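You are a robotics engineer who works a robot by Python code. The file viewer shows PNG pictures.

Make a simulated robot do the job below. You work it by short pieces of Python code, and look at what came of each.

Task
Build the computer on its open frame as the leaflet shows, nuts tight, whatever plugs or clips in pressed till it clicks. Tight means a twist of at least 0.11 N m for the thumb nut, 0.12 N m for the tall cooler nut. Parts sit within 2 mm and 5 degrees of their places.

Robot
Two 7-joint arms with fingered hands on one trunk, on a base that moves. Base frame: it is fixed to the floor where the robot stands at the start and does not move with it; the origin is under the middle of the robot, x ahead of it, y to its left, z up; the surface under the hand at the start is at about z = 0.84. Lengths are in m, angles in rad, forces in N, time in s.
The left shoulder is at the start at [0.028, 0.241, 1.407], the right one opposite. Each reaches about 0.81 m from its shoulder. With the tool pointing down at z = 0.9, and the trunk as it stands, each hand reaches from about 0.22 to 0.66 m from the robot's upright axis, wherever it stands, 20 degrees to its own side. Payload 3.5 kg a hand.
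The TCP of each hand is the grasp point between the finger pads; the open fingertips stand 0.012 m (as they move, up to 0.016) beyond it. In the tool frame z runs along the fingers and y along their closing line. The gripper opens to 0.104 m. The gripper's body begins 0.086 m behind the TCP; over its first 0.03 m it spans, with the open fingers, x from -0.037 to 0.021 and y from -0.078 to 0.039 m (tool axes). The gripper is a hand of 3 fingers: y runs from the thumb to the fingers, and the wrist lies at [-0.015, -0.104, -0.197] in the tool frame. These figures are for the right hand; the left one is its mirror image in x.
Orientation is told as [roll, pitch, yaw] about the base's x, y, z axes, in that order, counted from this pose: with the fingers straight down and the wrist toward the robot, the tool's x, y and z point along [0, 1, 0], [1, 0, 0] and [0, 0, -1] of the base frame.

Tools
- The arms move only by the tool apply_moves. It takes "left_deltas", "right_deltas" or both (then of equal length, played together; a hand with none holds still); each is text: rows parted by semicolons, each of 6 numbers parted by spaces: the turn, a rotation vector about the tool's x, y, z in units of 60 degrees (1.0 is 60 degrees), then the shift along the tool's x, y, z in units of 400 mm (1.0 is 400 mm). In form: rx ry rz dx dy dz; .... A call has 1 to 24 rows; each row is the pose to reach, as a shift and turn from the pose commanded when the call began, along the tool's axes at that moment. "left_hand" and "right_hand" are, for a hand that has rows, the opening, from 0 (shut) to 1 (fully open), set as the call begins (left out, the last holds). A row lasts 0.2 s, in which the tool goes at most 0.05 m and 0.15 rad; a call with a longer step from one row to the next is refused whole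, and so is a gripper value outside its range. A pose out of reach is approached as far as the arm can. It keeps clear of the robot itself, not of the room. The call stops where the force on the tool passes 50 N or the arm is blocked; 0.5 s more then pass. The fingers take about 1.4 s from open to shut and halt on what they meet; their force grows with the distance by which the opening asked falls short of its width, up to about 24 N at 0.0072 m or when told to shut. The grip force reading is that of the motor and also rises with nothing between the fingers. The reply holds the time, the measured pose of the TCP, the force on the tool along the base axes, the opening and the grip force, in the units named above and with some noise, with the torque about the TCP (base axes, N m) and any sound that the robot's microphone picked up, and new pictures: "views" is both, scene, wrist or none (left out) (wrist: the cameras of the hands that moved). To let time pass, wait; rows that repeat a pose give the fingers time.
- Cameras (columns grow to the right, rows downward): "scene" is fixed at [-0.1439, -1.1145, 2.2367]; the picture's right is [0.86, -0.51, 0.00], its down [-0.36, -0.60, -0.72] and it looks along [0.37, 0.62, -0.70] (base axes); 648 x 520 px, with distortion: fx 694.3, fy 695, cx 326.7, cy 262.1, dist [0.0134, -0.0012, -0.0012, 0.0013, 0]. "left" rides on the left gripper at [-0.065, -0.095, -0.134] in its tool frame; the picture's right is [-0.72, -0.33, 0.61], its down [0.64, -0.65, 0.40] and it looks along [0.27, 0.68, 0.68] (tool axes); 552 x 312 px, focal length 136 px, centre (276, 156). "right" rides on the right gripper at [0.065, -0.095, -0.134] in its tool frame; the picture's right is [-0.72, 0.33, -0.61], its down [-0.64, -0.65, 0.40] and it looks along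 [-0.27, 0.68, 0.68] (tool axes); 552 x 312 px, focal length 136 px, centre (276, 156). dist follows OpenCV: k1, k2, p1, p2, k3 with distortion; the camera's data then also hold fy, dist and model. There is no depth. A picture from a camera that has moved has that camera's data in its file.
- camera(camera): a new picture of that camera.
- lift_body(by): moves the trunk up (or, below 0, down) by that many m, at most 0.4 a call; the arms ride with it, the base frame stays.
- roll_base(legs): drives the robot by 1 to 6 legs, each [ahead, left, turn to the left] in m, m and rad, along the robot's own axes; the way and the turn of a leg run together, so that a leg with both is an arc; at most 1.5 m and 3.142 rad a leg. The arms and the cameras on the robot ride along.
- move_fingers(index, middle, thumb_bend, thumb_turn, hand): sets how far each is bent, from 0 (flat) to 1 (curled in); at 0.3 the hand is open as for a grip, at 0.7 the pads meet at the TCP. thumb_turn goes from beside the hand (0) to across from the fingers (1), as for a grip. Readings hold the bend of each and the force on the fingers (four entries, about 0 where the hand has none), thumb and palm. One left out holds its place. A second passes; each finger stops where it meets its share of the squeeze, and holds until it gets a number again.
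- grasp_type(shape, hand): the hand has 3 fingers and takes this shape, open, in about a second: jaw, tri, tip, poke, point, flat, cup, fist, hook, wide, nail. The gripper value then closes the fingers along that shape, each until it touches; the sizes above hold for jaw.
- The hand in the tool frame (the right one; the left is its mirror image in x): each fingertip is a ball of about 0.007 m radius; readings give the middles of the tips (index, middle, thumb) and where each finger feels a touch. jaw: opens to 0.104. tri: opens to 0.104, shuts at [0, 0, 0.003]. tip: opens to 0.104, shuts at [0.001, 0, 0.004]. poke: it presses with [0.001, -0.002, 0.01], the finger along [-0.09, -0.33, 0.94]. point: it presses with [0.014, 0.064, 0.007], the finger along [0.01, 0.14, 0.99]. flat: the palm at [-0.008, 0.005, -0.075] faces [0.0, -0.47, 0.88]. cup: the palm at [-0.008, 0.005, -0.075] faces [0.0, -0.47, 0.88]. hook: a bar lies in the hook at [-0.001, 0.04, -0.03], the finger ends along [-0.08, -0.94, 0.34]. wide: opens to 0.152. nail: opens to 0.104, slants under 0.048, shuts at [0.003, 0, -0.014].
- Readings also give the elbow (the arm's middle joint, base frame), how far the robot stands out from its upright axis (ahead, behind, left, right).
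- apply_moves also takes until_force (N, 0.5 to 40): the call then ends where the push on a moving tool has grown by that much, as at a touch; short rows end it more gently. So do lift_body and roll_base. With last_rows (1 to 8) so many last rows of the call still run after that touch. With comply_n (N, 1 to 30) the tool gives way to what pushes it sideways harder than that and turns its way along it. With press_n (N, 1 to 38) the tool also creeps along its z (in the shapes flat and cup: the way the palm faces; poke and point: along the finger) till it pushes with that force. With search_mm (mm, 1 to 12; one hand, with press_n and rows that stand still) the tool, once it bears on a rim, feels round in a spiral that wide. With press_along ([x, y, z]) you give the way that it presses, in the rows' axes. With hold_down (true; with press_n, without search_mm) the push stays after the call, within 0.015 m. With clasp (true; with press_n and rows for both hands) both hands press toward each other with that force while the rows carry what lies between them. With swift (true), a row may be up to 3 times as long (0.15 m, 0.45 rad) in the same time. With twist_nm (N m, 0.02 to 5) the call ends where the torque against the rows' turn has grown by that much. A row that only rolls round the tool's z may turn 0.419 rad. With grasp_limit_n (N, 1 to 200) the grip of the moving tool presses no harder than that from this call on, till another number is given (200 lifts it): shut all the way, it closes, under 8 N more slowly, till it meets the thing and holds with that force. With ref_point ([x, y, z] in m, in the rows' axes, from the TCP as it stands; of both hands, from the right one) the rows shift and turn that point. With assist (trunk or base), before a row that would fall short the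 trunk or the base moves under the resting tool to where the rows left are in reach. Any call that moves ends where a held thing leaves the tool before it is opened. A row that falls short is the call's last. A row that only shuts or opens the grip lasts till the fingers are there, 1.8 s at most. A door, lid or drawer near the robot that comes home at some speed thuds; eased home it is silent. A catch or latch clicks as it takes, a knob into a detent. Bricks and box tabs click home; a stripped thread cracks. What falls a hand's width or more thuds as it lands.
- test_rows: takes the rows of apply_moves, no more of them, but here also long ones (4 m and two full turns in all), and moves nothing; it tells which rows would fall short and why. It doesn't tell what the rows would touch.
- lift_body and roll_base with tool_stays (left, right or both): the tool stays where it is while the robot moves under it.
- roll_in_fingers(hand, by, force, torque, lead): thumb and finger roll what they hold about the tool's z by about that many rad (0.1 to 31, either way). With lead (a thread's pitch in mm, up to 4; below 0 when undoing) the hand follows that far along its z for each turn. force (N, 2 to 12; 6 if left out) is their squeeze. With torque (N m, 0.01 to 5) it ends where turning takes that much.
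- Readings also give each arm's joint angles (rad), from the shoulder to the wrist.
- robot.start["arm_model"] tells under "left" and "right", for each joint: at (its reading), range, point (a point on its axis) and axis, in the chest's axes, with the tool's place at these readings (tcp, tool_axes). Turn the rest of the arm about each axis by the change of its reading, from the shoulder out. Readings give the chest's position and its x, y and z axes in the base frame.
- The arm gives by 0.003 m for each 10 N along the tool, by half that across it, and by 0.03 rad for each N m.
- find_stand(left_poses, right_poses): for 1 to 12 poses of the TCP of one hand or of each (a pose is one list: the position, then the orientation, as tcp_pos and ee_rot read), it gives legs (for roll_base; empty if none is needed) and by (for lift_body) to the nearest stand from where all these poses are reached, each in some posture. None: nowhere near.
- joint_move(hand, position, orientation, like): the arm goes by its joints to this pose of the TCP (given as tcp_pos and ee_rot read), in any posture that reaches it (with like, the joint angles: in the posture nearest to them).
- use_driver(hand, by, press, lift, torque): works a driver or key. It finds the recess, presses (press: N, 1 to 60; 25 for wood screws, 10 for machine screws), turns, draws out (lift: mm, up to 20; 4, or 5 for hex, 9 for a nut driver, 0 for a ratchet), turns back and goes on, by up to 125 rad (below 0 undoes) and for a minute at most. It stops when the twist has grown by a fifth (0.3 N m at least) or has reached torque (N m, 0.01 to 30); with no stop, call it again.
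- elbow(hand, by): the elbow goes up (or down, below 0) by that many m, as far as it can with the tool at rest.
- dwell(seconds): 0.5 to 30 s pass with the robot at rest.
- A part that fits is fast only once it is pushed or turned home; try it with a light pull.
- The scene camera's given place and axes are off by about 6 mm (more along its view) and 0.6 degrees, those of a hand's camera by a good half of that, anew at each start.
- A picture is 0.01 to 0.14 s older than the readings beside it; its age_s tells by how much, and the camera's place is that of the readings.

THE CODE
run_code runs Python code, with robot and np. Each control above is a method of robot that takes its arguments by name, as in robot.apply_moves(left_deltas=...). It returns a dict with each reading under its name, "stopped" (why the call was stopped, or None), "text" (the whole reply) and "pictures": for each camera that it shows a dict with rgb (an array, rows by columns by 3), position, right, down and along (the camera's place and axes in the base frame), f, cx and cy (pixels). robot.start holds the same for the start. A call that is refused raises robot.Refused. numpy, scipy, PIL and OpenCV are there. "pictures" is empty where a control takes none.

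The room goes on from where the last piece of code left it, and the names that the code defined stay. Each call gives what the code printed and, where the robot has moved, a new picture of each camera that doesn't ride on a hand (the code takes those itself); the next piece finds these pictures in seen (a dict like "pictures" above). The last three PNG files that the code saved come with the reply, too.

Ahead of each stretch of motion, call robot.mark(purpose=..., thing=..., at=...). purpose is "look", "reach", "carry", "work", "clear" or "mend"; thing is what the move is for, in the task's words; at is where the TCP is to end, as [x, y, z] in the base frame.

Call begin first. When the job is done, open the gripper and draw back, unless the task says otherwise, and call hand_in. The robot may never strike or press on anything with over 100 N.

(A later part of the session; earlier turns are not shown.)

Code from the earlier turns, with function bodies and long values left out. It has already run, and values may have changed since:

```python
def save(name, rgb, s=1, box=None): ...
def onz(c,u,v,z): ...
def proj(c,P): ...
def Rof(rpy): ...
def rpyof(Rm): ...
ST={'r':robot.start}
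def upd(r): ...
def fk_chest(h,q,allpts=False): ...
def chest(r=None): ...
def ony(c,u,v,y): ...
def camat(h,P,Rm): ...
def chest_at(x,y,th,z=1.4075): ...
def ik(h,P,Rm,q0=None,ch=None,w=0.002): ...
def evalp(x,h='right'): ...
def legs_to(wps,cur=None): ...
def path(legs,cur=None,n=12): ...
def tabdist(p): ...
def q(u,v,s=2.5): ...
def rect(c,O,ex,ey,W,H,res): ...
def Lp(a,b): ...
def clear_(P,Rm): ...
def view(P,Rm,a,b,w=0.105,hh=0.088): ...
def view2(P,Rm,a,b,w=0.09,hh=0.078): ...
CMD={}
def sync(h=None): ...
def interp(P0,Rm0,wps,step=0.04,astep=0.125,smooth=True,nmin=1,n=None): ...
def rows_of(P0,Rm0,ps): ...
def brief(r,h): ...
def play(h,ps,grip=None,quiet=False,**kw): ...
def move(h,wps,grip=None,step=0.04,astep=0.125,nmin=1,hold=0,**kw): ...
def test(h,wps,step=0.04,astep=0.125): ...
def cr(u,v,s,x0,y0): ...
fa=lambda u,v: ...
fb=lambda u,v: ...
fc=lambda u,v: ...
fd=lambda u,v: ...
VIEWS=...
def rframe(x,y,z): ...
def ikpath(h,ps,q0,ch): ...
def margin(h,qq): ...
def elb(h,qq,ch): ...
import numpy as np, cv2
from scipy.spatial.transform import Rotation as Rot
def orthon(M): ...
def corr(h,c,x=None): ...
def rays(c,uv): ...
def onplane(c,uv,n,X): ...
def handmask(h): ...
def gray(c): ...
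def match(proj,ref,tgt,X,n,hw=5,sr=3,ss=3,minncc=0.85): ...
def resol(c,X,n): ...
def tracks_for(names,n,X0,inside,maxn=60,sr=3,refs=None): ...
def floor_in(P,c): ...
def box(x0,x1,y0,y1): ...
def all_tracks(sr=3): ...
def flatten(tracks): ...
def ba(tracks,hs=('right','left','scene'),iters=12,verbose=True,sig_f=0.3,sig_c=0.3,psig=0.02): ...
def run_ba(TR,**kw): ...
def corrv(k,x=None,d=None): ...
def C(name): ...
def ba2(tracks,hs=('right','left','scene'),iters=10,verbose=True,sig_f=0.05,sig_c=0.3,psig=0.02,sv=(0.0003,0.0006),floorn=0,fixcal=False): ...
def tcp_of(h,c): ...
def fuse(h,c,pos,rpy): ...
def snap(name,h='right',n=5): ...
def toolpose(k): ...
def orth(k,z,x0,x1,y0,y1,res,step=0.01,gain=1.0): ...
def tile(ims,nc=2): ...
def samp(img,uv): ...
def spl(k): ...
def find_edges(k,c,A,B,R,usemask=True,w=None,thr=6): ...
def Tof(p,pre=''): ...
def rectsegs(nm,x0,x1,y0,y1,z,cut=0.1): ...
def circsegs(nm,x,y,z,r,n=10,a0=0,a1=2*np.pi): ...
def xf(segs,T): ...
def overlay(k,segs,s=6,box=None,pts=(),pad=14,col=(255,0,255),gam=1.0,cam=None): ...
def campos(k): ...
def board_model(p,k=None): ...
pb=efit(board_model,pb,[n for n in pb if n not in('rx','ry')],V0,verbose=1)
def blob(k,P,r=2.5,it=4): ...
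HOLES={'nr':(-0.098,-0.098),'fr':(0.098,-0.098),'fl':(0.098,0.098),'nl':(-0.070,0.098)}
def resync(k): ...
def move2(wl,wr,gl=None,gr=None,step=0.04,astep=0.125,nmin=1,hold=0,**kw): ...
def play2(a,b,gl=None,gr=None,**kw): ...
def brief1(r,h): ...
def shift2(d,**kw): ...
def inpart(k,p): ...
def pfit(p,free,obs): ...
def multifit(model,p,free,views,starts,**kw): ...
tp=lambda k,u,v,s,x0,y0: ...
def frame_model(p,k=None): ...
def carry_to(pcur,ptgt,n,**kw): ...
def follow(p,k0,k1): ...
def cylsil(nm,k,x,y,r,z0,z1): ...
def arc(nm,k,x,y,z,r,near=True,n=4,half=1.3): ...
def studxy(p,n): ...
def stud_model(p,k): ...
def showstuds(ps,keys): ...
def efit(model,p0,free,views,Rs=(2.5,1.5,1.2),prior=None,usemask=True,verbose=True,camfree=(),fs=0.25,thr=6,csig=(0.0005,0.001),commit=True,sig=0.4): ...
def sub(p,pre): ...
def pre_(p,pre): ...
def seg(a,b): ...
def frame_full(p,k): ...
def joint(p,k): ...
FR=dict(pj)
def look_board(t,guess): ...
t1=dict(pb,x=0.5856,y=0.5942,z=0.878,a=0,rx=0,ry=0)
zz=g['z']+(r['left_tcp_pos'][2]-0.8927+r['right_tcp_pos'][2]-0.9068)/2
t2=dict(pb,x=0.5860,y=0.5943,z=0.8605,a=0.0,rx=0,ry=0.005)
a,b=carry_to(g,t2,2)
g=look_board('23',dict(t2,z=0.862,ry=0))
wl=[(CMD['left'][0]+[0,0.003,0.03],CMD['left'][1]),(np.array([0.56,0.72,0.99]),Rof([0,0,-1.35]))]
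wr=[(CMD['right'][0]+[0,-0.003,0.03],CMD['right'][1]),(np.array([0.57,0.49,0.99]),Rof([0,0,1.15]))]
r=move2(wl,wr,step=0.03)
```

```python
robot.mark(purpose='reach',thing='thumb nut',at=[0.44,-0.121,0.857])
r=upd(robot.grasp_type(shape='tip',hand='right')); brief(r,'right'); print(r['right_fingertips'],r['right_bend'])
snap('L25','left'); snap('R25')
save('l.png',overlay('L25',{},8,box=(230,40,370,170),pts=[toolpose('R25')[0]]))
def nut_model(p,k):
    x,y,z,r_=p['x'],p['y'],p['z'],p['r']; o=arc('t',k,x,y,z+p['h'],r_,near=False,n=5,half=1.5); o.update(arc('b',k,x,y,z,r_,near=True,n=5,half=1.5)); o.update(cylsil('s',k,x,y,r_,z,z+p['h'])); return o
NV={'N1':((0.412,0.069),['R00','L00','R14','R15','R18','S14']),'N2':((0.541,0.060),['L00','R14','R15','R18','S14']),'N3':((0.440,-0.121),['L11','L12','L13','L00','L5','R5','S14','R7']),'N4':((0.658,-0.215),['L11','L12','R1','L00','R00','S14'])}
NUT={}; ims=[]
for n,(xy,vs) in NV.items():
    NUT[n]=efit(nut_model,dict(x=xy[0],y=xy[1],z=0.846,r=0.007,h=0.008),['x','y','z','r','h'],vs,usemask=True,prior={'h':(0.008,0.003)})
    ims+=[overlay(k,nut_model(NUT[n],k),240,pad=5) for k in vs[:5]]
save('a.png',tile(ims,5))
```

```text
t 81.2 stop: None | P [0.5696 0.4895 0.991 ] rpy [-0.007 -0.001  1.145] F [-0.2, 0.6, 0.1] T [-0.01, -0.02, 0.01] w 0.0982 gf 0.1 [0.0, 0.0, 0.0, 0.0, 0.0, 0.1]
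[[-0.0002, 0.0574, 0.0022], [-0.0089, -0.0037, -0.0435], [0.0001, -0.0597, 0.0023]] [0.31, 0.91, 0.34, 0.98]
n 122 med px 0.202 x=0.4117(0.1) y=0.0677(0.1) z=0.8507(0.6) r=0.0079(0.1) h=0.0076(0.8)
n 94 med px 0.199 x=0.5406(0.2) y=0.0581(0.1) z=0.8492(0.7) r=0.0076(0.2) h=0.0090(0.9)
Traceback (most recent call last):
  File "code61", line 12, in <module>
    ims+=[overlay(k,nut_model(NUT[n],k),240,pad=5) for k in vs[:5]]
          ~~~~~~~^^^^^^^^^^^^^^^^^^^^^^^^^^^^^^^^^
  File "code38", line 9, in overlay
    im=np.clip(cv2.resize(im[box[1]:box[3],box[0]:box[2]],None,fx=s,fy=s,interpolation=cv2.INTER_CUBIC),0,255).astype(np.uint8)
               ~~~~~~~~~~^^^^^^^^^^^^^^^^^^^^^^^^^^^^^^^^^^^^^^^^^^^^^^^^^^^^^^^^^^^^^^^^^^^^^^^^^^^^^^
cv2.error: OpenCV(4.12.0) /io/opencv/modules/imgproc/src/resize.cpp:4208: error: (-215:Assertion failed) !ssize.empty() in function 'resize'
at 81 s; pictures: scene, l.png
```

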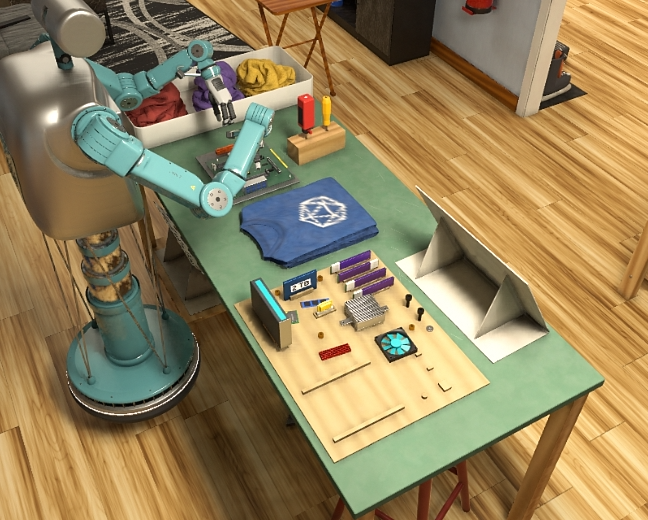

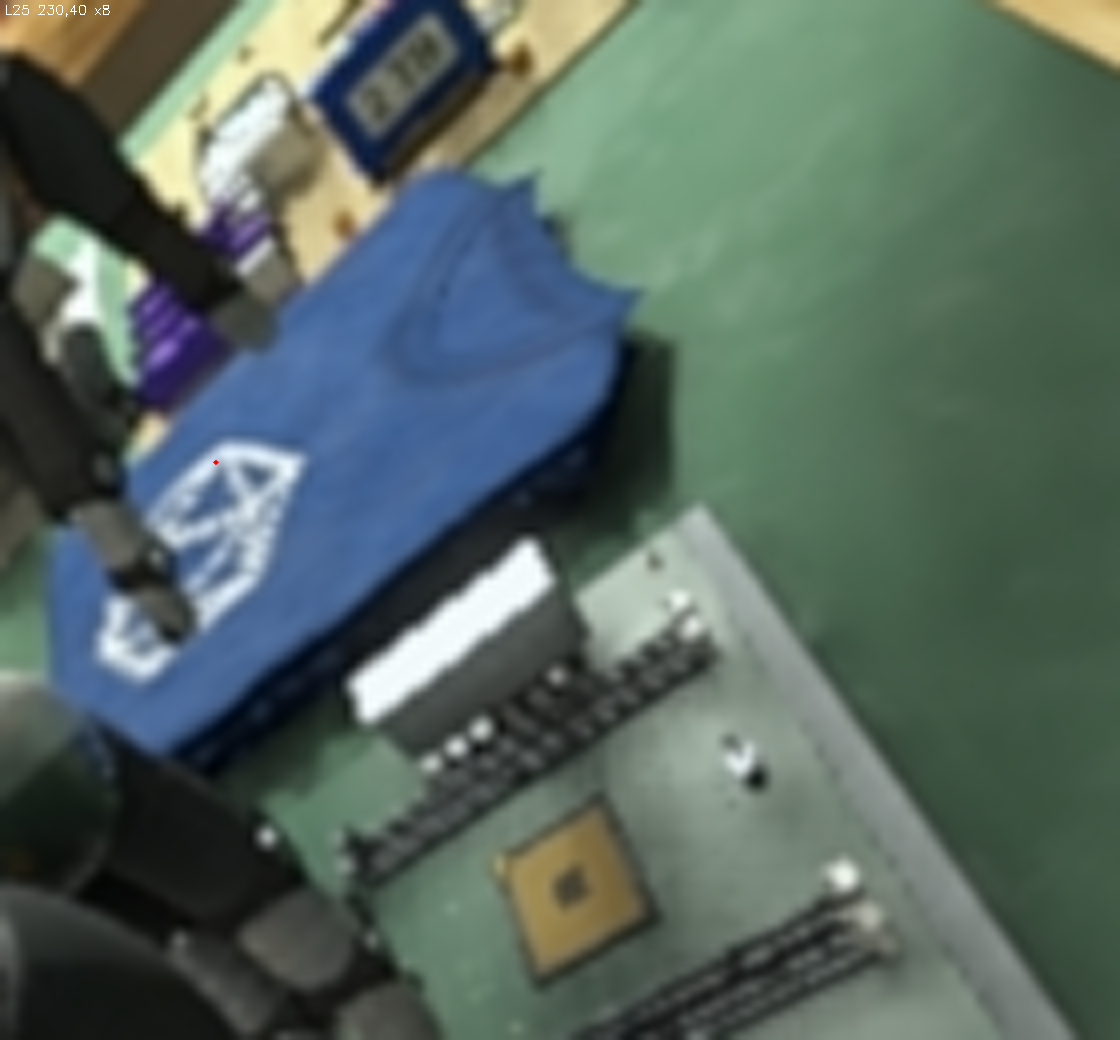

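```python
def sees(k,P,m=6):
    c=C(k); u=proj(c,P)[0]; H,W=c['rgb'].shape[:2]
    return (np.array(P)-c['position'])@c['along']>0.01 and m<u[0]<W-m and m<u[1]<H-m
ims=[]
for n,(xy,vs) in NV.items():
    vs=[k for k in vs if sees(k,[*xy,0.855])]
    NUT[n]=efit(nut_model,dict(x=xy[0],y=xy[1],z=0.849,r=0.0078,h=0.009),['x','y','z','r','h'],vs,usemask=True,prior={'h':(0.009,0.003)})
    ims+=[overlay(k,nut_model(NUT[n],k),240,pad=5) for k in vs[:5]]
save('a.png',tile(ims,5))
def tray_model(p,k): 
    o=rectsegs('t',p['x0'],p['x1'],p['y0'],p['y1'],p['z'],0.02); return o
pt=efit(tray_model,dict(x0=0.29,x1=0.728,y0=-0.447,y1=0.093,z=0.849),['x0','x1','y0','y1','z'],['R00','L00','R1','L1','R5','L5','S14','R14'],Rs=(4,2.5,1.5),verbose=2)
```

```text
n 114 med px 0.214 x=0.4116(0.1) y=0.0675(0.1) z=0.8512(0.6) r=0.0077(0.1) h=0.0077(0.9)
n 95 med px 0.198 x=0.5406(0.2) y=0.0580(0.1) z=0.8489(0.7) r=0.0075(0.2) h=0.0095(0.9)
n 183 med px 0.175 x=0.4388(0.1) y=-0.1210(0.1) z=0.8505(0.3) r=0.0068(0.1) h=0.0103(0.4)
n 113 med px 0.164 x=0.6559(0.2) y=-0.2158(0.1) z=0.8503(0.3) r=0.0068(0.2) h=0.0102(0.4)
n 1176 med px 0.318 x0=0.2902(0.1) x1=0.7256(0.2) y0=-0.4466(0.1) y1=0.0932(0.1) z=0.8479(0.1)
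[('R00', 't-y', 32, 0.04), ('R00', 't+x', 27, 0.54), ('R00', 't+y', 60, -0.4), ('R00', 't-x', 46, 0.02), ('L00', 't+x', 56, 0.12), ('L00', 't+y', 60, -0.1), ('L00', 't-x', 26, -0.26), ('R1', 't-y', 60, 0.08), ('R1', 't+x', 37, -0.12), ('R1', 't-x', 14, -1.0), ('L1', 't-y', 53, 0.32), ('L1', 't+x', 9, 0.66), ('L1', 't+y', 38, -0.59), ('L1', 't-x', 37, 0.3), ('R5', 't-y', 18, -0.79), ('R5', 't+x', 34, 0.23), ('R5', 't+y', 51, 0.26), ('R5', 't-x', 48, 0.07), ('L5', 't-y', 39, 0.09), ('L5', 't+x', 60, -0.11), ('L5', 't+y', 30, -0.16), ('L5', 't-x', 50, -0.18), ('S14', 't-y', 60, -0.01), ('S14', 't+x', 60, 0.04), ('S14', 't+y', 57, -0.02), ('S14', 't-x', 60, 0.37), ('R14', 't+y', 54, 0.08)]
at 81 s; pictures: a.png
```

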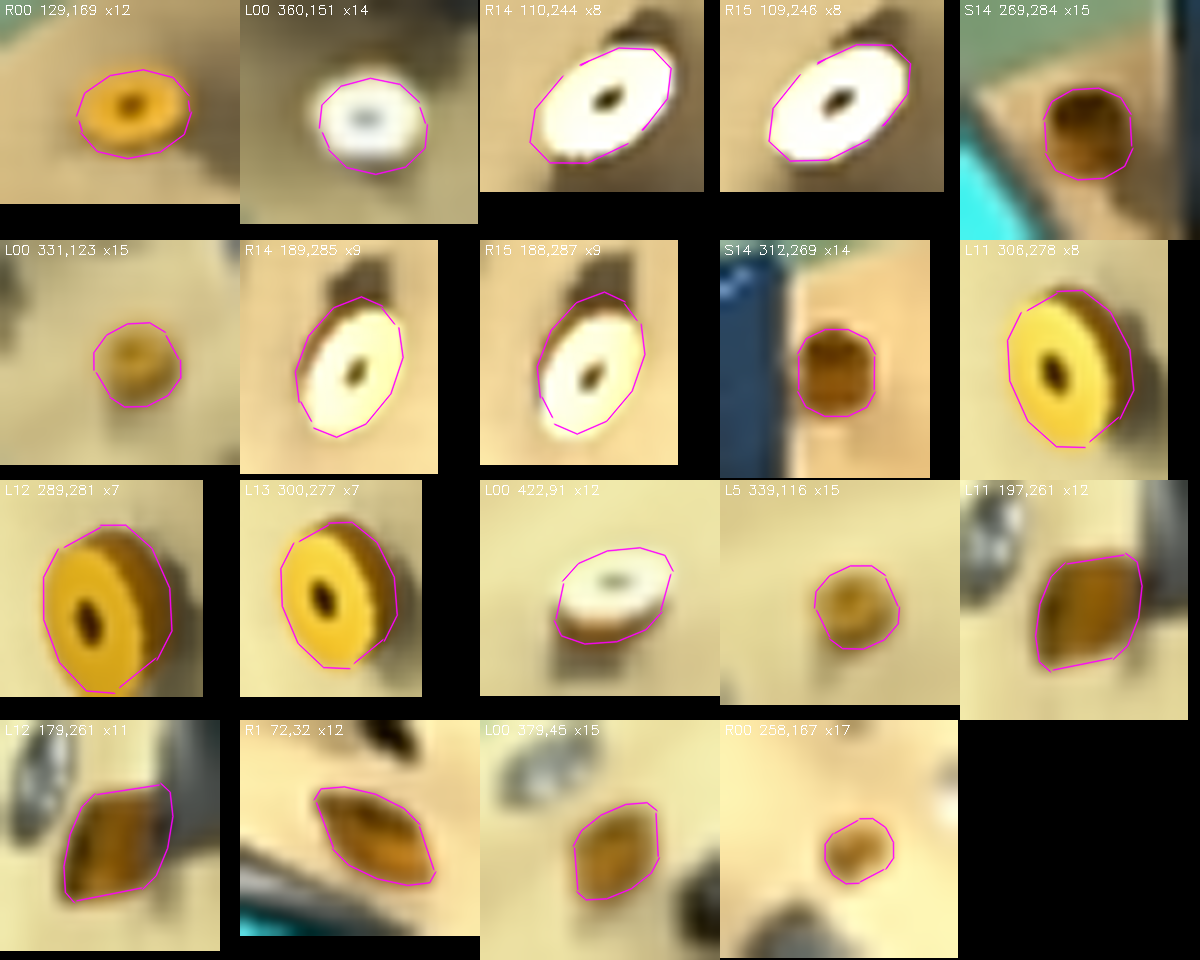

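```python
def base(): return np.array(ST['r']['robot x, y, heading'])
def rel_to(P,Rm,b_from,b_to):
    # world pose now that becomes (P,Rm) when the base goes from b_from to b_to
    D=Rot.from_euler('z',b_from[2]-b_to[2]).as_matrix(); return np.r_[b_from[:2],0]+D@(np.array(P)-np.r_[b_to[:2],0]),D@Rm
def chk(h,b,poses,cz=None,q0=None):
    ch=chest_at(*b,cz or ST['r']['chest position'][2]); q0=np.array(ST['r'][h+'_joint angles']) if q0 is None else q0
    for P,Rm in poses:
        q0,e=ikpath(h,[(np.array(P),Rm)]*2,q0,ch)[-1]; print('  ',np.round(P,3),'err',round(e,4),q0.round(2),'marg',margin(h,q0).min().round(2),'elb',elb(h,q0,ch).round(2))
    return q0
def drive(b,**kw):
    b0=base(); old=dict(CMD); r=upd(robot.roll_base(legs=legs_to([b]),**kw)); sync()
    print('base',r['robot x, y, heading'],'stop',r['stopped']); brief1(r,'right'); return r
Y=lambda a,rx=0,ry=0: Rof([rx,ry,a])
for nm,uv in dict(blk_nl=(717,478),blk_nr=(800,563),blk_fr=(1122,440)).items(): print(nm,onz(C('S'),*cr(*uv,7,185,85),0.843))
print('basket',onz(C('S'),140,148,0.843),onz(C('S'),312,95,0.843))
bt=np.array([0.04,0.06,0.3]); Pa=np.array([0.4388,-0.121,1.0]); Ra=Y(1.2)
chk('right',bt,[(Pa,Ra),(Pa-[0,0,0.14],Ra)])
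Pm,Rm_=rel_to(Pa,Ra,base(),bt); print(Pm,rpyof(Rm_))
Ppark=rframe(0.34,0.27,1.05); Rpark=Y(-0.7)
a=interp(*CMD['left'],[(Ppark,Rpark)],n=7); b=interp(*CMD['right'],[(Pm,Rm_)],n=7)
print(robot.test_rows(left_deltas=rows_of(*CMD['left'],a),right_deltas=rows_of(*CMD['right'],b))['text'])
```

```text
blk_nl [0.7497 0.6397 0.843 ]
blk_nr [0.7513 0.559  0.843 ]
blk_fr [0.938  0.5687 0.843 ]
basket [0.3256 0.9142 0.843 ] [1.0098 0.9227 0.843 ]
   [ 0.439 -0.121  1.   ] err 0.0 [-0.01  0.62  0.28  2.28  1.18 -1.69 -0.48] marg 0.23 elb [ 0.21 -0.33  1.04]
   [ 0.439 -0.121  0.86 ] err 0.0 [-0.2   0.49  0.16  2.01  1.   -1.36 -0.82] marg 0.51 elb [ 0.15 -0.31  1.02]
[0.3928 0.304  1.    ] [0.    0.    0.908]
every row is in reach
left fingertips at the last pose, as now bent (base frame): [[0.413, 0.851, 1.046], [0.424, 0.864, 1.046], [0.389, 0.88, 1.047]]
right fingertips at the last pose, as now bent (base frame): [[0.428, 0.35, 0.998], [0.396, 0.296, 1.044], [0.355, 0.259, 0.998]]
at 81 s; pictures: scene
```

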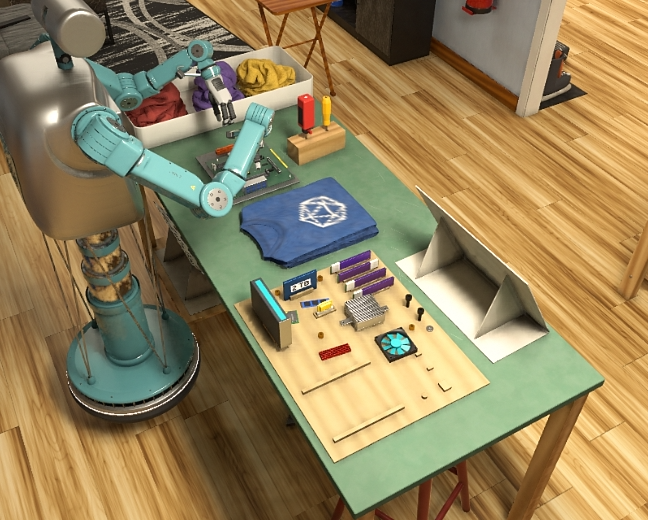

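```python
robot.mark(purpose='reach',thing='thumb nut',at=[0.4388,-0.121,0.8595])
r=play2(a,b,gr=0.25)
r=drive(bt)
snap('R26')
r=move('right',[(np.array([0.4388,-0.121,0.885]),Ra)],step=0.035); print(r['right_fingertips'])
snap('R27')
n3=efit(nut_model,dict(NUT['N3'],r=0.007),['x','y','z','h'],['R26','R27'],usemask=False,prior={'h':(0.010,0.001),'z':(0.8503,0.001)})
def tips(k): 
    P,Rm=toolpose(k); h=VIEWS[k][0]; return np.array([P+Rm@np.array(t) for t in VIEWS[k][1]['reading'][h+'_fingertips']])
def ballsil(nm,k,P,r=0.007,n=12):
    cp=campos(k); d=P-cp; d/=np.linalg.norm(d); e1=np.cross(d,[0,0,1.]); e1/=np.linalg.norm(e1); e2=np.cross(d,e1); t=np.linspace(0,2*np.pi,n+1)
    Q=P+r*(np.cos(t)[:,None]*e1+np.sin(t)[:,None]*e2); return {nm+str(i):(Q[i],Q[i+1]) for i in range(n)}
def tipsegs(k,kk=None):
    t=tips(kk or k); return {**ballsil('i',k,t[0]),**ballsil('th',k,t[2])}
save('a.png',tile([overlay(k,{**nut_model(n3,k),**tipsegs(k)},750,pad=20,gam=0.7) for k in ('R26','R27')]))
```

```text
t 83.1 stop: None | P [0.4025 0.8661 1.0489] rpy [ 0.006  0.002 -0.714] F [1.0, 0.2, -0.6] T [0.0, 0.0, -0.02] w 0.0205 gf 0.0 [0.0, 0.1, 0.0, 0.0, 0.1, 0.1]
    left joints allow a turn about the tool's z of : [3.665, -0.175]
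    right joints allow a turn about the tool's z of : [0.349, -3.491]
    right P [0.3923 0.3061 0.9984] rpy [-0.012 -0.007  0.906] F [1.1, -0.6, 0.0] T [0.0, 0.03, 0.01] w 0.0246 gf 0.0 [0.0, 0.0, 0.0, 0.0, 0.0, 0.1]
base [0.0414, 0.0617, 0.297] stop None
    right P [ 0.4368 -0.1191  0.9989] rpy [-0.011  0.     1.201] F [-0.2, -0.3, 0.5] T [0.01, -0.01, 0.01] w 0.0228 gf 0.1 [0.0, 0.0, 0.0, 0.1, 0.0, 0.1]
t 87.7 stop: None | P [ 0.4388 -0.1204  0.8841] rpy [ 0.    -0.002  1.202] F [-0.1, 0.6, -0.5] T [-0.02, -0.02, 0.0] w 0.0228 gf 0.1 [0.0, 0.0, 0.0, 0.0, 0.0, 0.0]
    right joints allow a turn about the tool's z of : [1.571, -3.316]
[[0.0, 0.0189, 0.0036], [-0.0092, -0.0039, -0.0469], [0.0003, -0.0212, 0.0036]]
n 47 med px 0.179 x=0.4375(0.4) y=-0.1207(0.3) z=0.8512(0.7) h=0.0099(0.5)
at 88 s; pictures: scene, a.png
```

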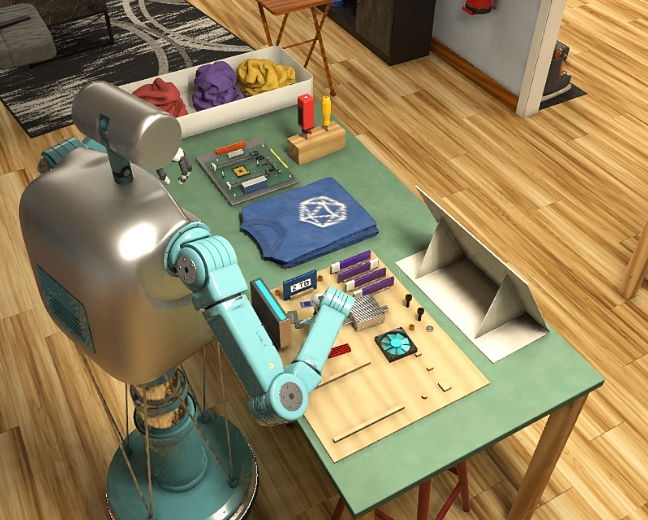

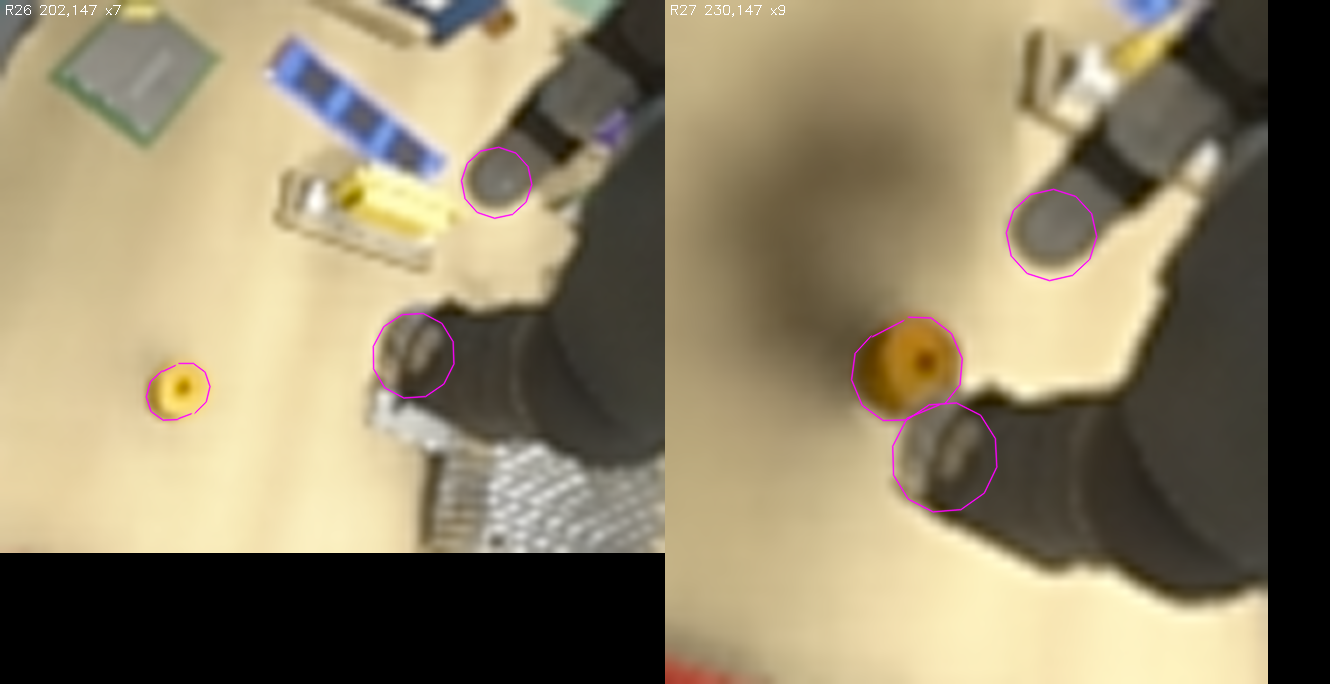

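```python
n3=efit(nut_model,dict(NUT['N3'],r=0.007,z=0.8505,h=0.0102),['x','y'],['R27'],usemask=False)
Pt,Rt=toolpose('R27'); print(Pt,CMD['right'][0])
nx=np.array([(n3['x']+0.4388)/2,(n3['y']-0.121)/2,0])
off_=Rt@np.array([0.0003,-0.001,0]); off_[2]=0
Pg=nx-off_+[0,0,0.856]; Pg[:2]+=(CMD['right'][0]-Pt)[:2]*0.5
r=move('right',[(Pg+[0,0,0.008],Ra)],step=0.02,quiet=True)
r=move('right',[(Pg-[0,0,0.002],Ra)],step=0.002,until_force=2); print(r['right_fingertips'])
snap('R28'); print(toolpose('R28')[0],tips('R28'))
n3=efit(nut_model,n3,['x','y'],['R28'],usemask=False)
save('a.png',overlay('R28',{**nut_model(n3,'R28'),**tipsegs('R28')},750,pad=20,gam=0.7))
```

```text
n 24 med px 0.163 x=0.4380(0.2) y=-0.1202(0.2)
[ 0.4389 -0.121   0.8848] [ 0.4388 -0.121   0.885 ]
t 89.9 stop: stopped in row 5 (right hand): the force on the tool changed by as much as was asked; the commanded pose now lies on the row's line, as far along as the tool got | P [ 0.4405 -0.1206  0.8587] rpy [-0.002 -0.002  1.202] F [0.7, 0.5, 0.8] T [0.03, 0.0, 0.0] w 0.0243 gf 0.0 [0.4, 0.0, 0.1, 0.1, 0.0, 0.1]
    right_touch : [[0.0027, 0.0222, 0.0122], None, None]
    right joints allow a turn about the tool's z of : [1.396, -3.316]
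    stopped in row 5 (right hand) : the force on the tool changed by as much as was asked; the commanded pose now lies on the row's line, as far along as the tool got
[[0.0001, 0.0198, 0.0044], [-0.0092, -0.0039, -0.0469], [0.0003, -0.0212, 0.0036]]
[ 0.4397 -0.1202  0.8592] [[ 0.4467 -0.1017  0.8548]
 [ 0.4468 -0.1272  0.9061]
 [ 0.4318 -0.1399  0.8556]]
n 23 med px 0.149 x=0.4387(0.2) y=-0.1209(0.2)
at 90 s; pictures: scene, a.png
```

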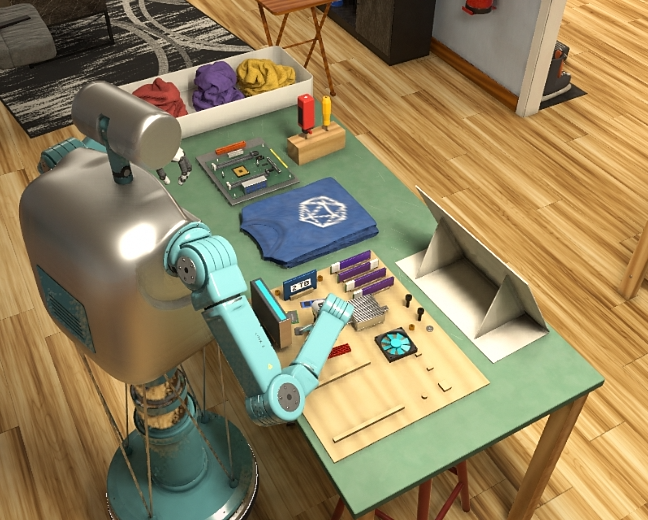

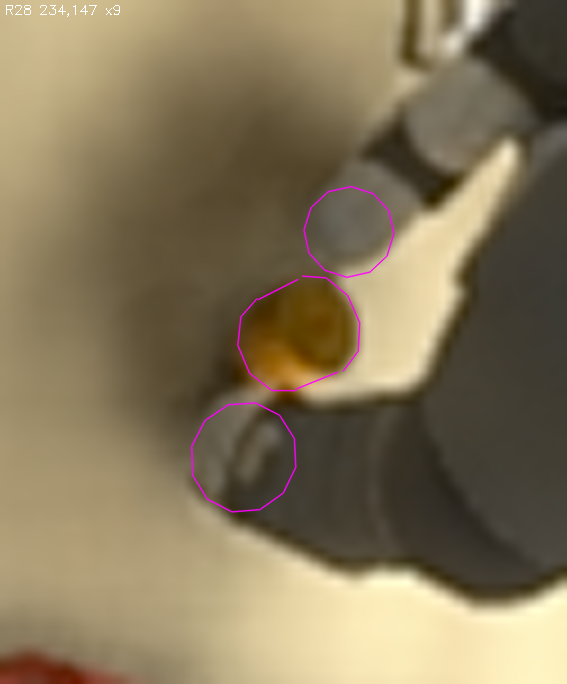

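```python
resync('R28')
Pg=CMD['right'][0]+[-0.0006,0,0.0006]
r=move('right',[(Pg,Ra)],grip=0,grasp_limit_n=8); print(r['right_fingertips'])
snap('R29')
robot.mark(purpose='carry',thing='thumb nut',at=[0.6836,0.4963,0.875])
r=move('right',[(Pg+[0,0,0.024],Ra)],step=0.012); print(r['right_fingertips'])
snap('R30')
ims=[]
for k,dz in (('R29',0),('R30',toolpose('R30')[0][2]-toolpose('R29')[0][2])):
    nn=efit(nut_model,dict(n3,z=n3['z']+dz),['x','y'],[k],usemask=False); P,Rm=toolpose(k); print(Rm.T@(np.array([nn['x'],nn['y'],nn['z']+nn['h']])-P))
    ims.append(overlay(k,{**nut_model(nn,k),**tipsegs(k)},700,pad=10,gam=0.6))
save('a.png',tile(ims))
```

```text
t 90.6 stop: None | P [ 0.4389 -0.1187  0.8587] rpy [-0.002 -0.004  1.202] F [-0.1, 0.7, 0.0] T [-0.04, -0.03, 0.01] w 0.0102 gf 0.1 [1.0, 0.0, 0.0, 0.0, 0.5, 0.0]
    right_touch : [[0.0005, 0.0114, 0.0093], None, [0.0009, -0.0068, 0.0027]]
    right joints allow a turn about the tool's z of : [1.396, -3.316]
[[0.0, 0.0127, 0.0047], [-0.0092, -0.0039, -0.0469], [0.0003, -0.0135, 0.0031]]
t 91.5 stop: None | P [ 0.4388 -0.1183  0.8827] rpy [-0.002 -0.002  1.202] F [0.7, -0.2, 0.1] T [0.04, 0.02, 0.02] w 0.0095 gf 7.6 [7.4, 0.1, 0.0, 0.0, 7.5, 0.0]
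    right_touch : [[0.0, 0.0074, 0.0042], None, [0.0007, -0.0066, 0.0027]]
    right joints allow a turn about the tool's z of : [1.571, -3.316]
[[0.0019, 0.0103, 0.0042], [-0.009, -0.0046, -0.0516], [0.0004, -0.0129, 0.0024]]
n 21 med px 0.134 x=0.4390(0.2) y=-0.1180(0.2)
[ 0.0003  0.0001 -0.0018]
n 23 med px 0.175 x=0.4381(0.2) y=-0.1194(0.3)
[ 0.0001 -0.0009 -0.0018]
at 91 s; pictures: scene, a.png
```

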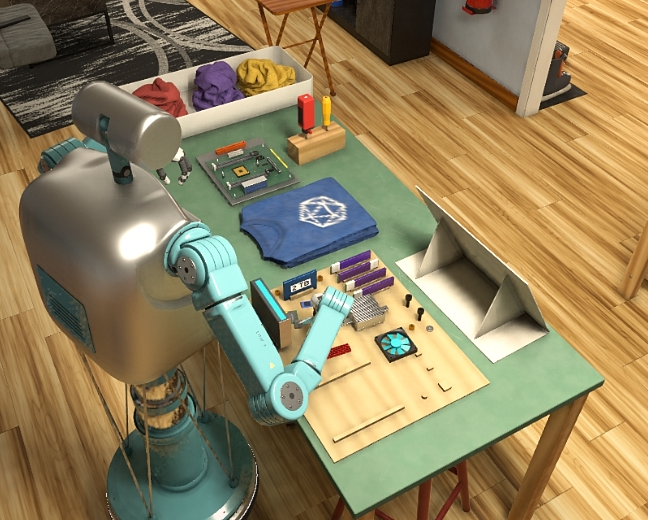

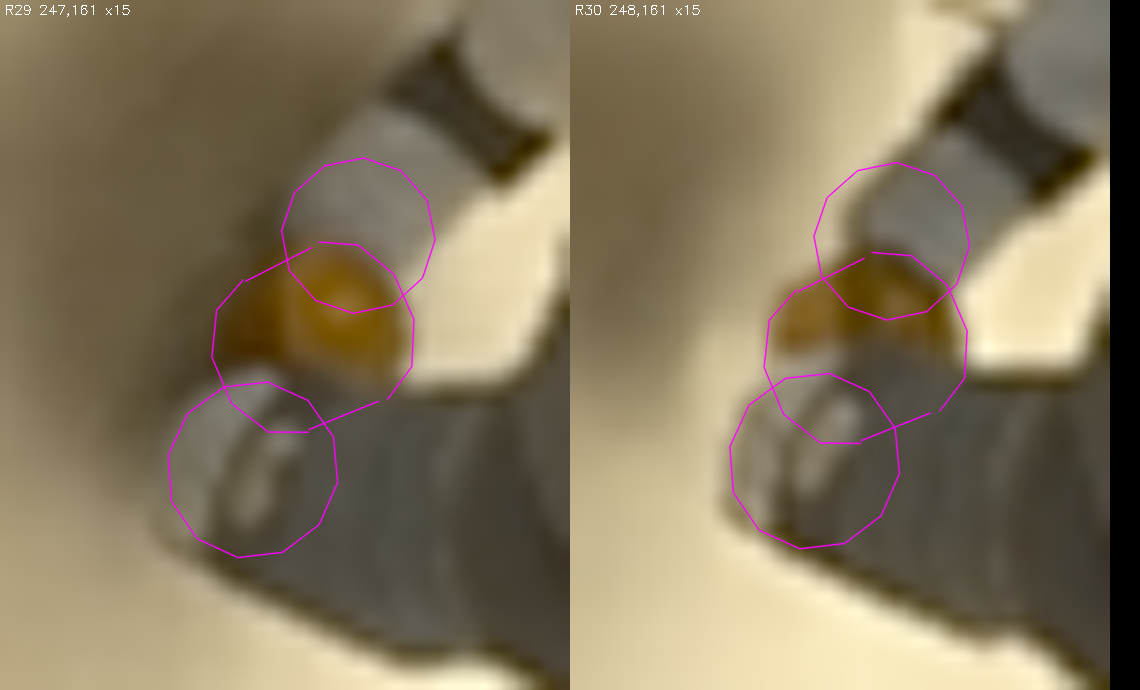

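```python
BD=dict(pb,x=0.5858,y=0.5941,z=0.8622,a=-0.001,rx=0,ry=0)
def travel(b,P,Rm,via=(),grip=None,**kw):
    Pm,Rm_=rel_to(P,Rm,base(),np.array(b)); r=move('right',list(via)+[(Pm,Rm_)],grip=grip,quiet=True,**kw)
    if r['stopped']: brief(r,'right'); raise RuntimeError('stopped')
    r=drive(b)
    if r['stopped']: brief(r,'right'); raise RuntimeError('stopped')
    return r
S_=studxy(FR,'fr'); Rs_=Y(0.8); bt=[0.05,0.5,0.55]
chk('right',bt,[(np.r_[S_[:2],0.95],Rs_),(np.r_[S_[:2],0.873],Rs_)])
r=travel(bt,np.r_[S_[:2],0.945],Rs_,via=[(CMD['right'][0]+[0.02,0,0.04],Y(1.1))])
snap('R31')
r=move('right',[(np.r_[S_[:2],0.897],Rs_)],step=0.025); print(r['right_fingertips'])
snap('R32')
save('a.png',tile([overlay(k,board_model(BD,k),4,box=(130,60,330,260),pts=[S_+[0,0,0.012]],gam=0.7) for k in ('R31','R32')]))
```

```text
[0.684 0.496 0.95 ] err 0.0 [ 0.51  0.56 -0.17  1.56  0.69 -1.31 -0.1 ] marg 0.7 elb [0.41 0.25 1.06]
   [0.684 0.496 0.873] err 0.0 [ 0.44  0.51 -0.19  1.4   0.66 -1.1  -0.19] marg 0.9 elb [0.39 0.26 1.05]
base [0.0552, 0.4892, 0.554] stop None
    right P [0.6863 0.4852 0.9417] rpy [-0.001  0.005  0.795] F [0.3, -0.8, -0.1] T [0.02, -0.02, 0.01] w 0.0092 gf 8.5 [7.5, 0.0, 0.0, 0.1, 7.6, 0.0]
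t 97.1 stop: None | P [0.682  0.4956 0.8959] rpy [ 0.001 -0.002  0.803] F [0.3, 0.0, 0.0] T [-0.01, -0.01, -0.02] w 0.0092 gf 8.5 [7.4, 0.0, 0.1, 0.0, 7.5, 0.1]
    right_touch : [[0.0002, 0.0068, 0.0044], None, [0.0009, -0.0065, 0.0032]]
    right joints allow a turn about the tool's z of : [2.443, -1.396]
[[0.0019, 0.0103, 0.0042], [-0.0089, -0.0018, -0.0577], [0.0004, -0.0129, 0.0024]]
at 97 s; pictures: scene, a.png
```

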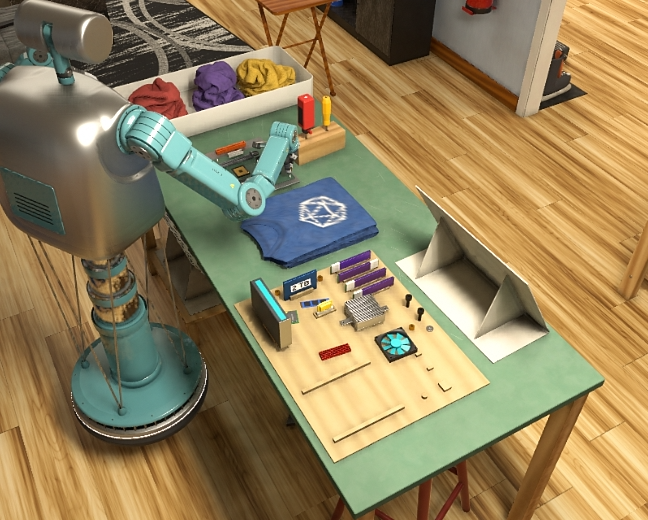

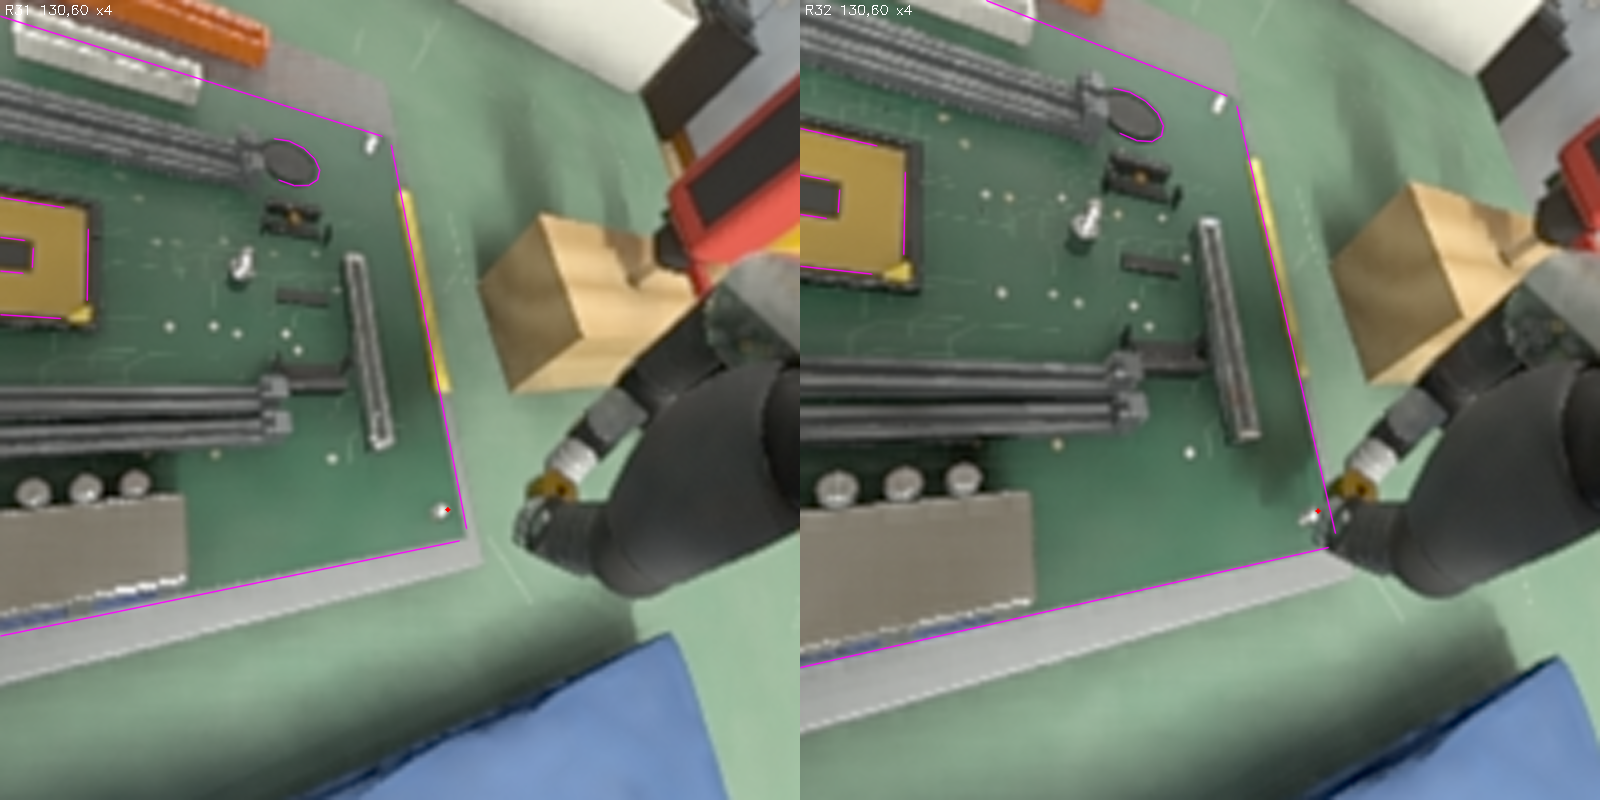

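```python
vsB=['R23','L23','R24','L24','R31','R32']
BD=efit(board_model,BD,['x','y','z','a','rx','ry','gx','gy','gz','sx','sy','dx','dy','bx','by','br','bz'],vsB,camfree=vsB,thr=4,Rs=(2,1.2),prior={'rx':(0,0.002),'ry':(0,0.002)})
def Bw(x,y,z=0): T=Tof(BD); return T[0]+T[1]@np.array([x,y,z])
ims=[]
for k in ('R31','R32','R24','R23'):
    for n in ('fr','nr'):
        s_=studxy(FR,n)
        if sees(k,s_): ims.append(overlay(k,cylsil('p',k,s_[0],s_[1],0.002,0.8622,0.872),24,pts=[np.r_[s_[:2],z] for z in (0.8622,0.872)],pad=5,gam=0.8))
P,Rm=toolpose('R32'); print(P,CMD['right'][0])
top=P+Rm@np.array([0.0003,-0.0005,-0.0018]); nn=dict(x=top[0],y=top[1],z=top[2]-0.0102,h=0.0102,r=0.007)
ims.append(overlay('R32',nut_model(nn,'R32'),20,pts=[top],pad=5,gam=0.6))
P,Rm=toolpose('R31'); top=P+Rm@np.array([0.0003,-0.0005,-0.0018]); nn=dict(x=top[0],y=top[1],z=top[2]-0.0102,h=0.0102,r=0.007)
ims.append(overlay('R31',nut_model(nn,'R31'),20,pts=[top],pad=5,gam=0.6))
save('a.png',tile(ims,4))
```

```text
n 940 med px 0.102 x=0.5852(0.2) y=0.5943(0.2) z=0.8632(0.2) a=-0.0024(0.6) rx=0.0003(0.9) ry=0.0009(1.0) gx=0.0177(0.1) gy=0.0213(0.1) gz=0.0039(0.2) sx=-0.0299(0.1) sy=0.0038(0.1) dx=0.0053(0.1) dy=0.0062(0.1) bx=0.0550(0.7) by=0.0712(1.9) br=0.0133(0.3) bz=0.0029(1.8)
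  cams {'R23': ([0.2, 0.4, -0.2], [-0.3, -0.5, 0.3]), 'L23': ([-0.3, -0.0, -0.3], [0.4, -0.0, -0.5]), 'R24': ([0.1, -0.1, -0.3], [-0.7, 0.0, -0.3]), 'L24': ([0.0, 0.3, -0.2], [0.4, 0.0, 0.1]), 'R31': ([0.2, -0.8, 0.8], [0.3, 0.0, 0.2]), 'R32': ([-0.2, 0.1, 0.2], [0.3, 0.4, 0.1])}
[0.6825 0.4963 0.897 ] [0.6836 0.4962 0.897 ]
at 97 s; pictures: a.png
```

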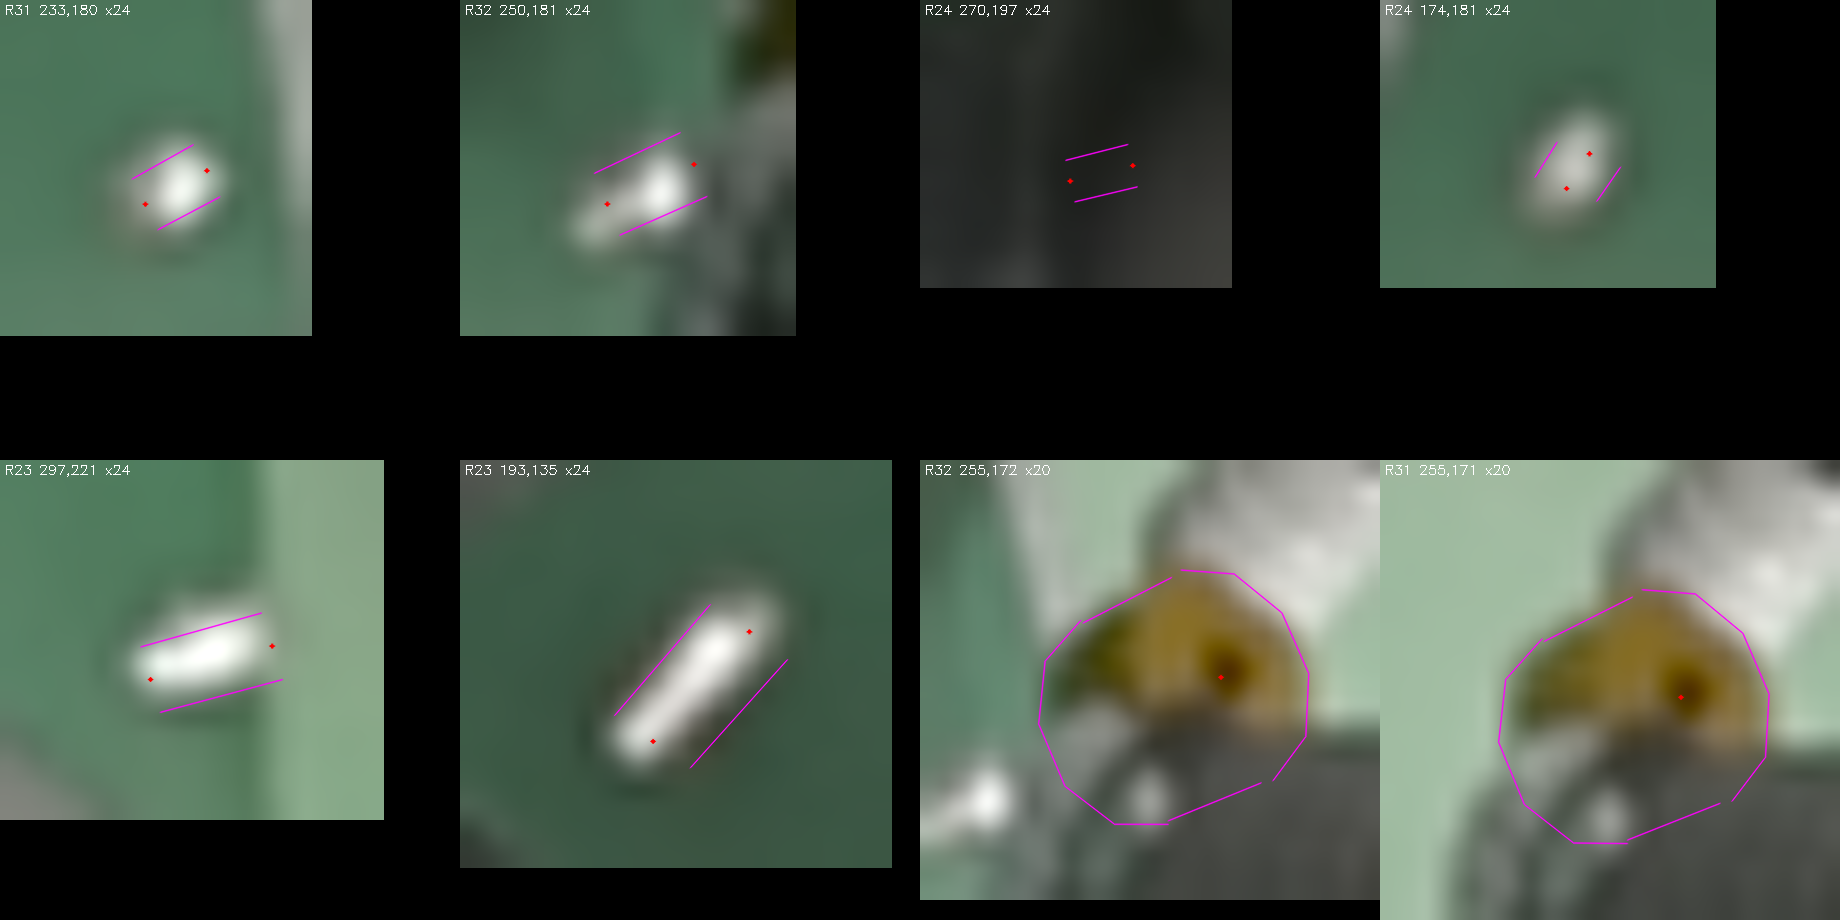

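```python
def aim(k,target,intool,Rm=None,trust=0.7):
    # commanded TCP so that the held point intool lands on target; part of the present tracking error is taken as lasting
    P,Ra_=toolpose(k); Rm=CMD['right'][1] if Rm is None else Rm; e=(CMD['right'][0]-P)*trust
    return np.array(target)-Rm@np.array(intool)+e
pin=Bw(*HOLES['fr']); nt=np.array([0.0003,-0.0002,0.0112])
Pq=aim('R32',np.r_[pin[:2],0.874],nt); print(pin,Pq)
r=move('right',[(Pq,Rs_)],step=0.012,quiet=True)
snap('R33'); efit(board_model,BD,[],['R33'],camfree=['R33'],thr=4,Rs=(2,1.2)); P,Rm=toolpose('R33'); print('nut bottom - pin',((P+Rm@nt-pin)*1e3).round(1))
```

```text
[0.683  0.496  0.8631] [0.6841 0.4959 0.8852]
n 222 med px 0.087 
  cams {'R33': ([-0.8, -0.9, -0.0], [-1.2, 0.2, 0.3])}
nut bottom - pin [-0.3  0.3 10.9]
at 98 s; pictures: scene
```

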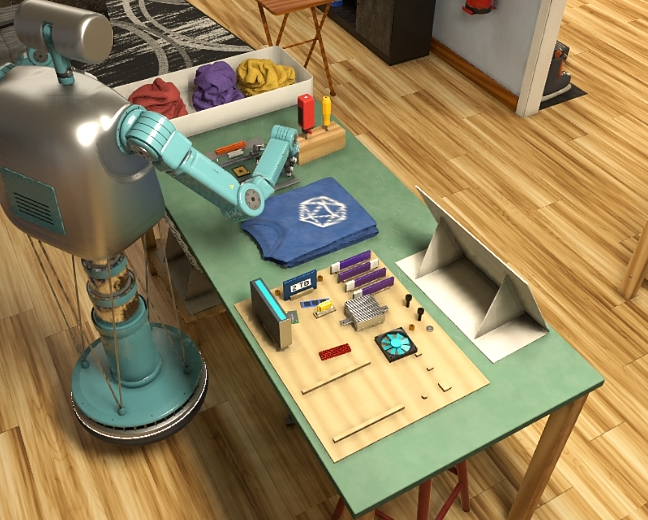

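```python
def reg(k,model=None,verbose=True):
    efit(model or board_model,BD,[],[k],camfree=[k],thr=4,Rs=(2,1.2),verbose=verbose); return toolpose(k)
Pq=CMD['right'][0]+[0.0002,-0.0002,-0.011]
r=move('right',[(Pq,Rs_)],step=0.0015,until_force=2.5); print(r['right_fingertips'])
snap('R34'); P,Rm=reg('R34'); print('nut bottom - pin',((P+Rm@nt-pin)*1e3).round(1))
def shownut(k,intool=(0.0003,-0.0002,-0.0018),s=20):
    P,Rm=toolpose(k); top=P+Rm@np.array(intool); nn=dict(x=top[0],y=top[1],z=top[2]-0.0102,h=0.0102,r=0.007)
    return overlay(k,nut_model(nn,k),s,pts=[top],pad=10,gam=0.6)
save('a.png',tile([shownut('R33'),shownut('R34')]))
```

```text
t 99.5 stop: None | P [0.6837 0.4979 0.8783] rpy [ 0.003 -0.004  0.803] F [-1.3, 0.1, 2.2] T [0.03, 0.0, 0.0] w 0.009 gf 8.4 [8.4, 0.0, 0.0, 0.1, 8.6, 0.0]
    right_touch : [[0.0011, 0.0061, 0.0041], None, [0.0003, -0.0083, 0.0029]]
    right joints allow a turn about the tool's z of : [2.443, -1.222]
[[0.0019, 0.0103, 0.0042], [-0.009, -0.0018, -0.0582], [0.0004, -0.0129, 0.0024]]
n 222 med px 0.098 
  cams {'R34': ([-0.7, -0.7, -0.8], [-1.6, 0.1, 0.5])}
nut bottom - pin [-0.   0.5  3.1]
at 100 s; pictures: scene, a.png
```

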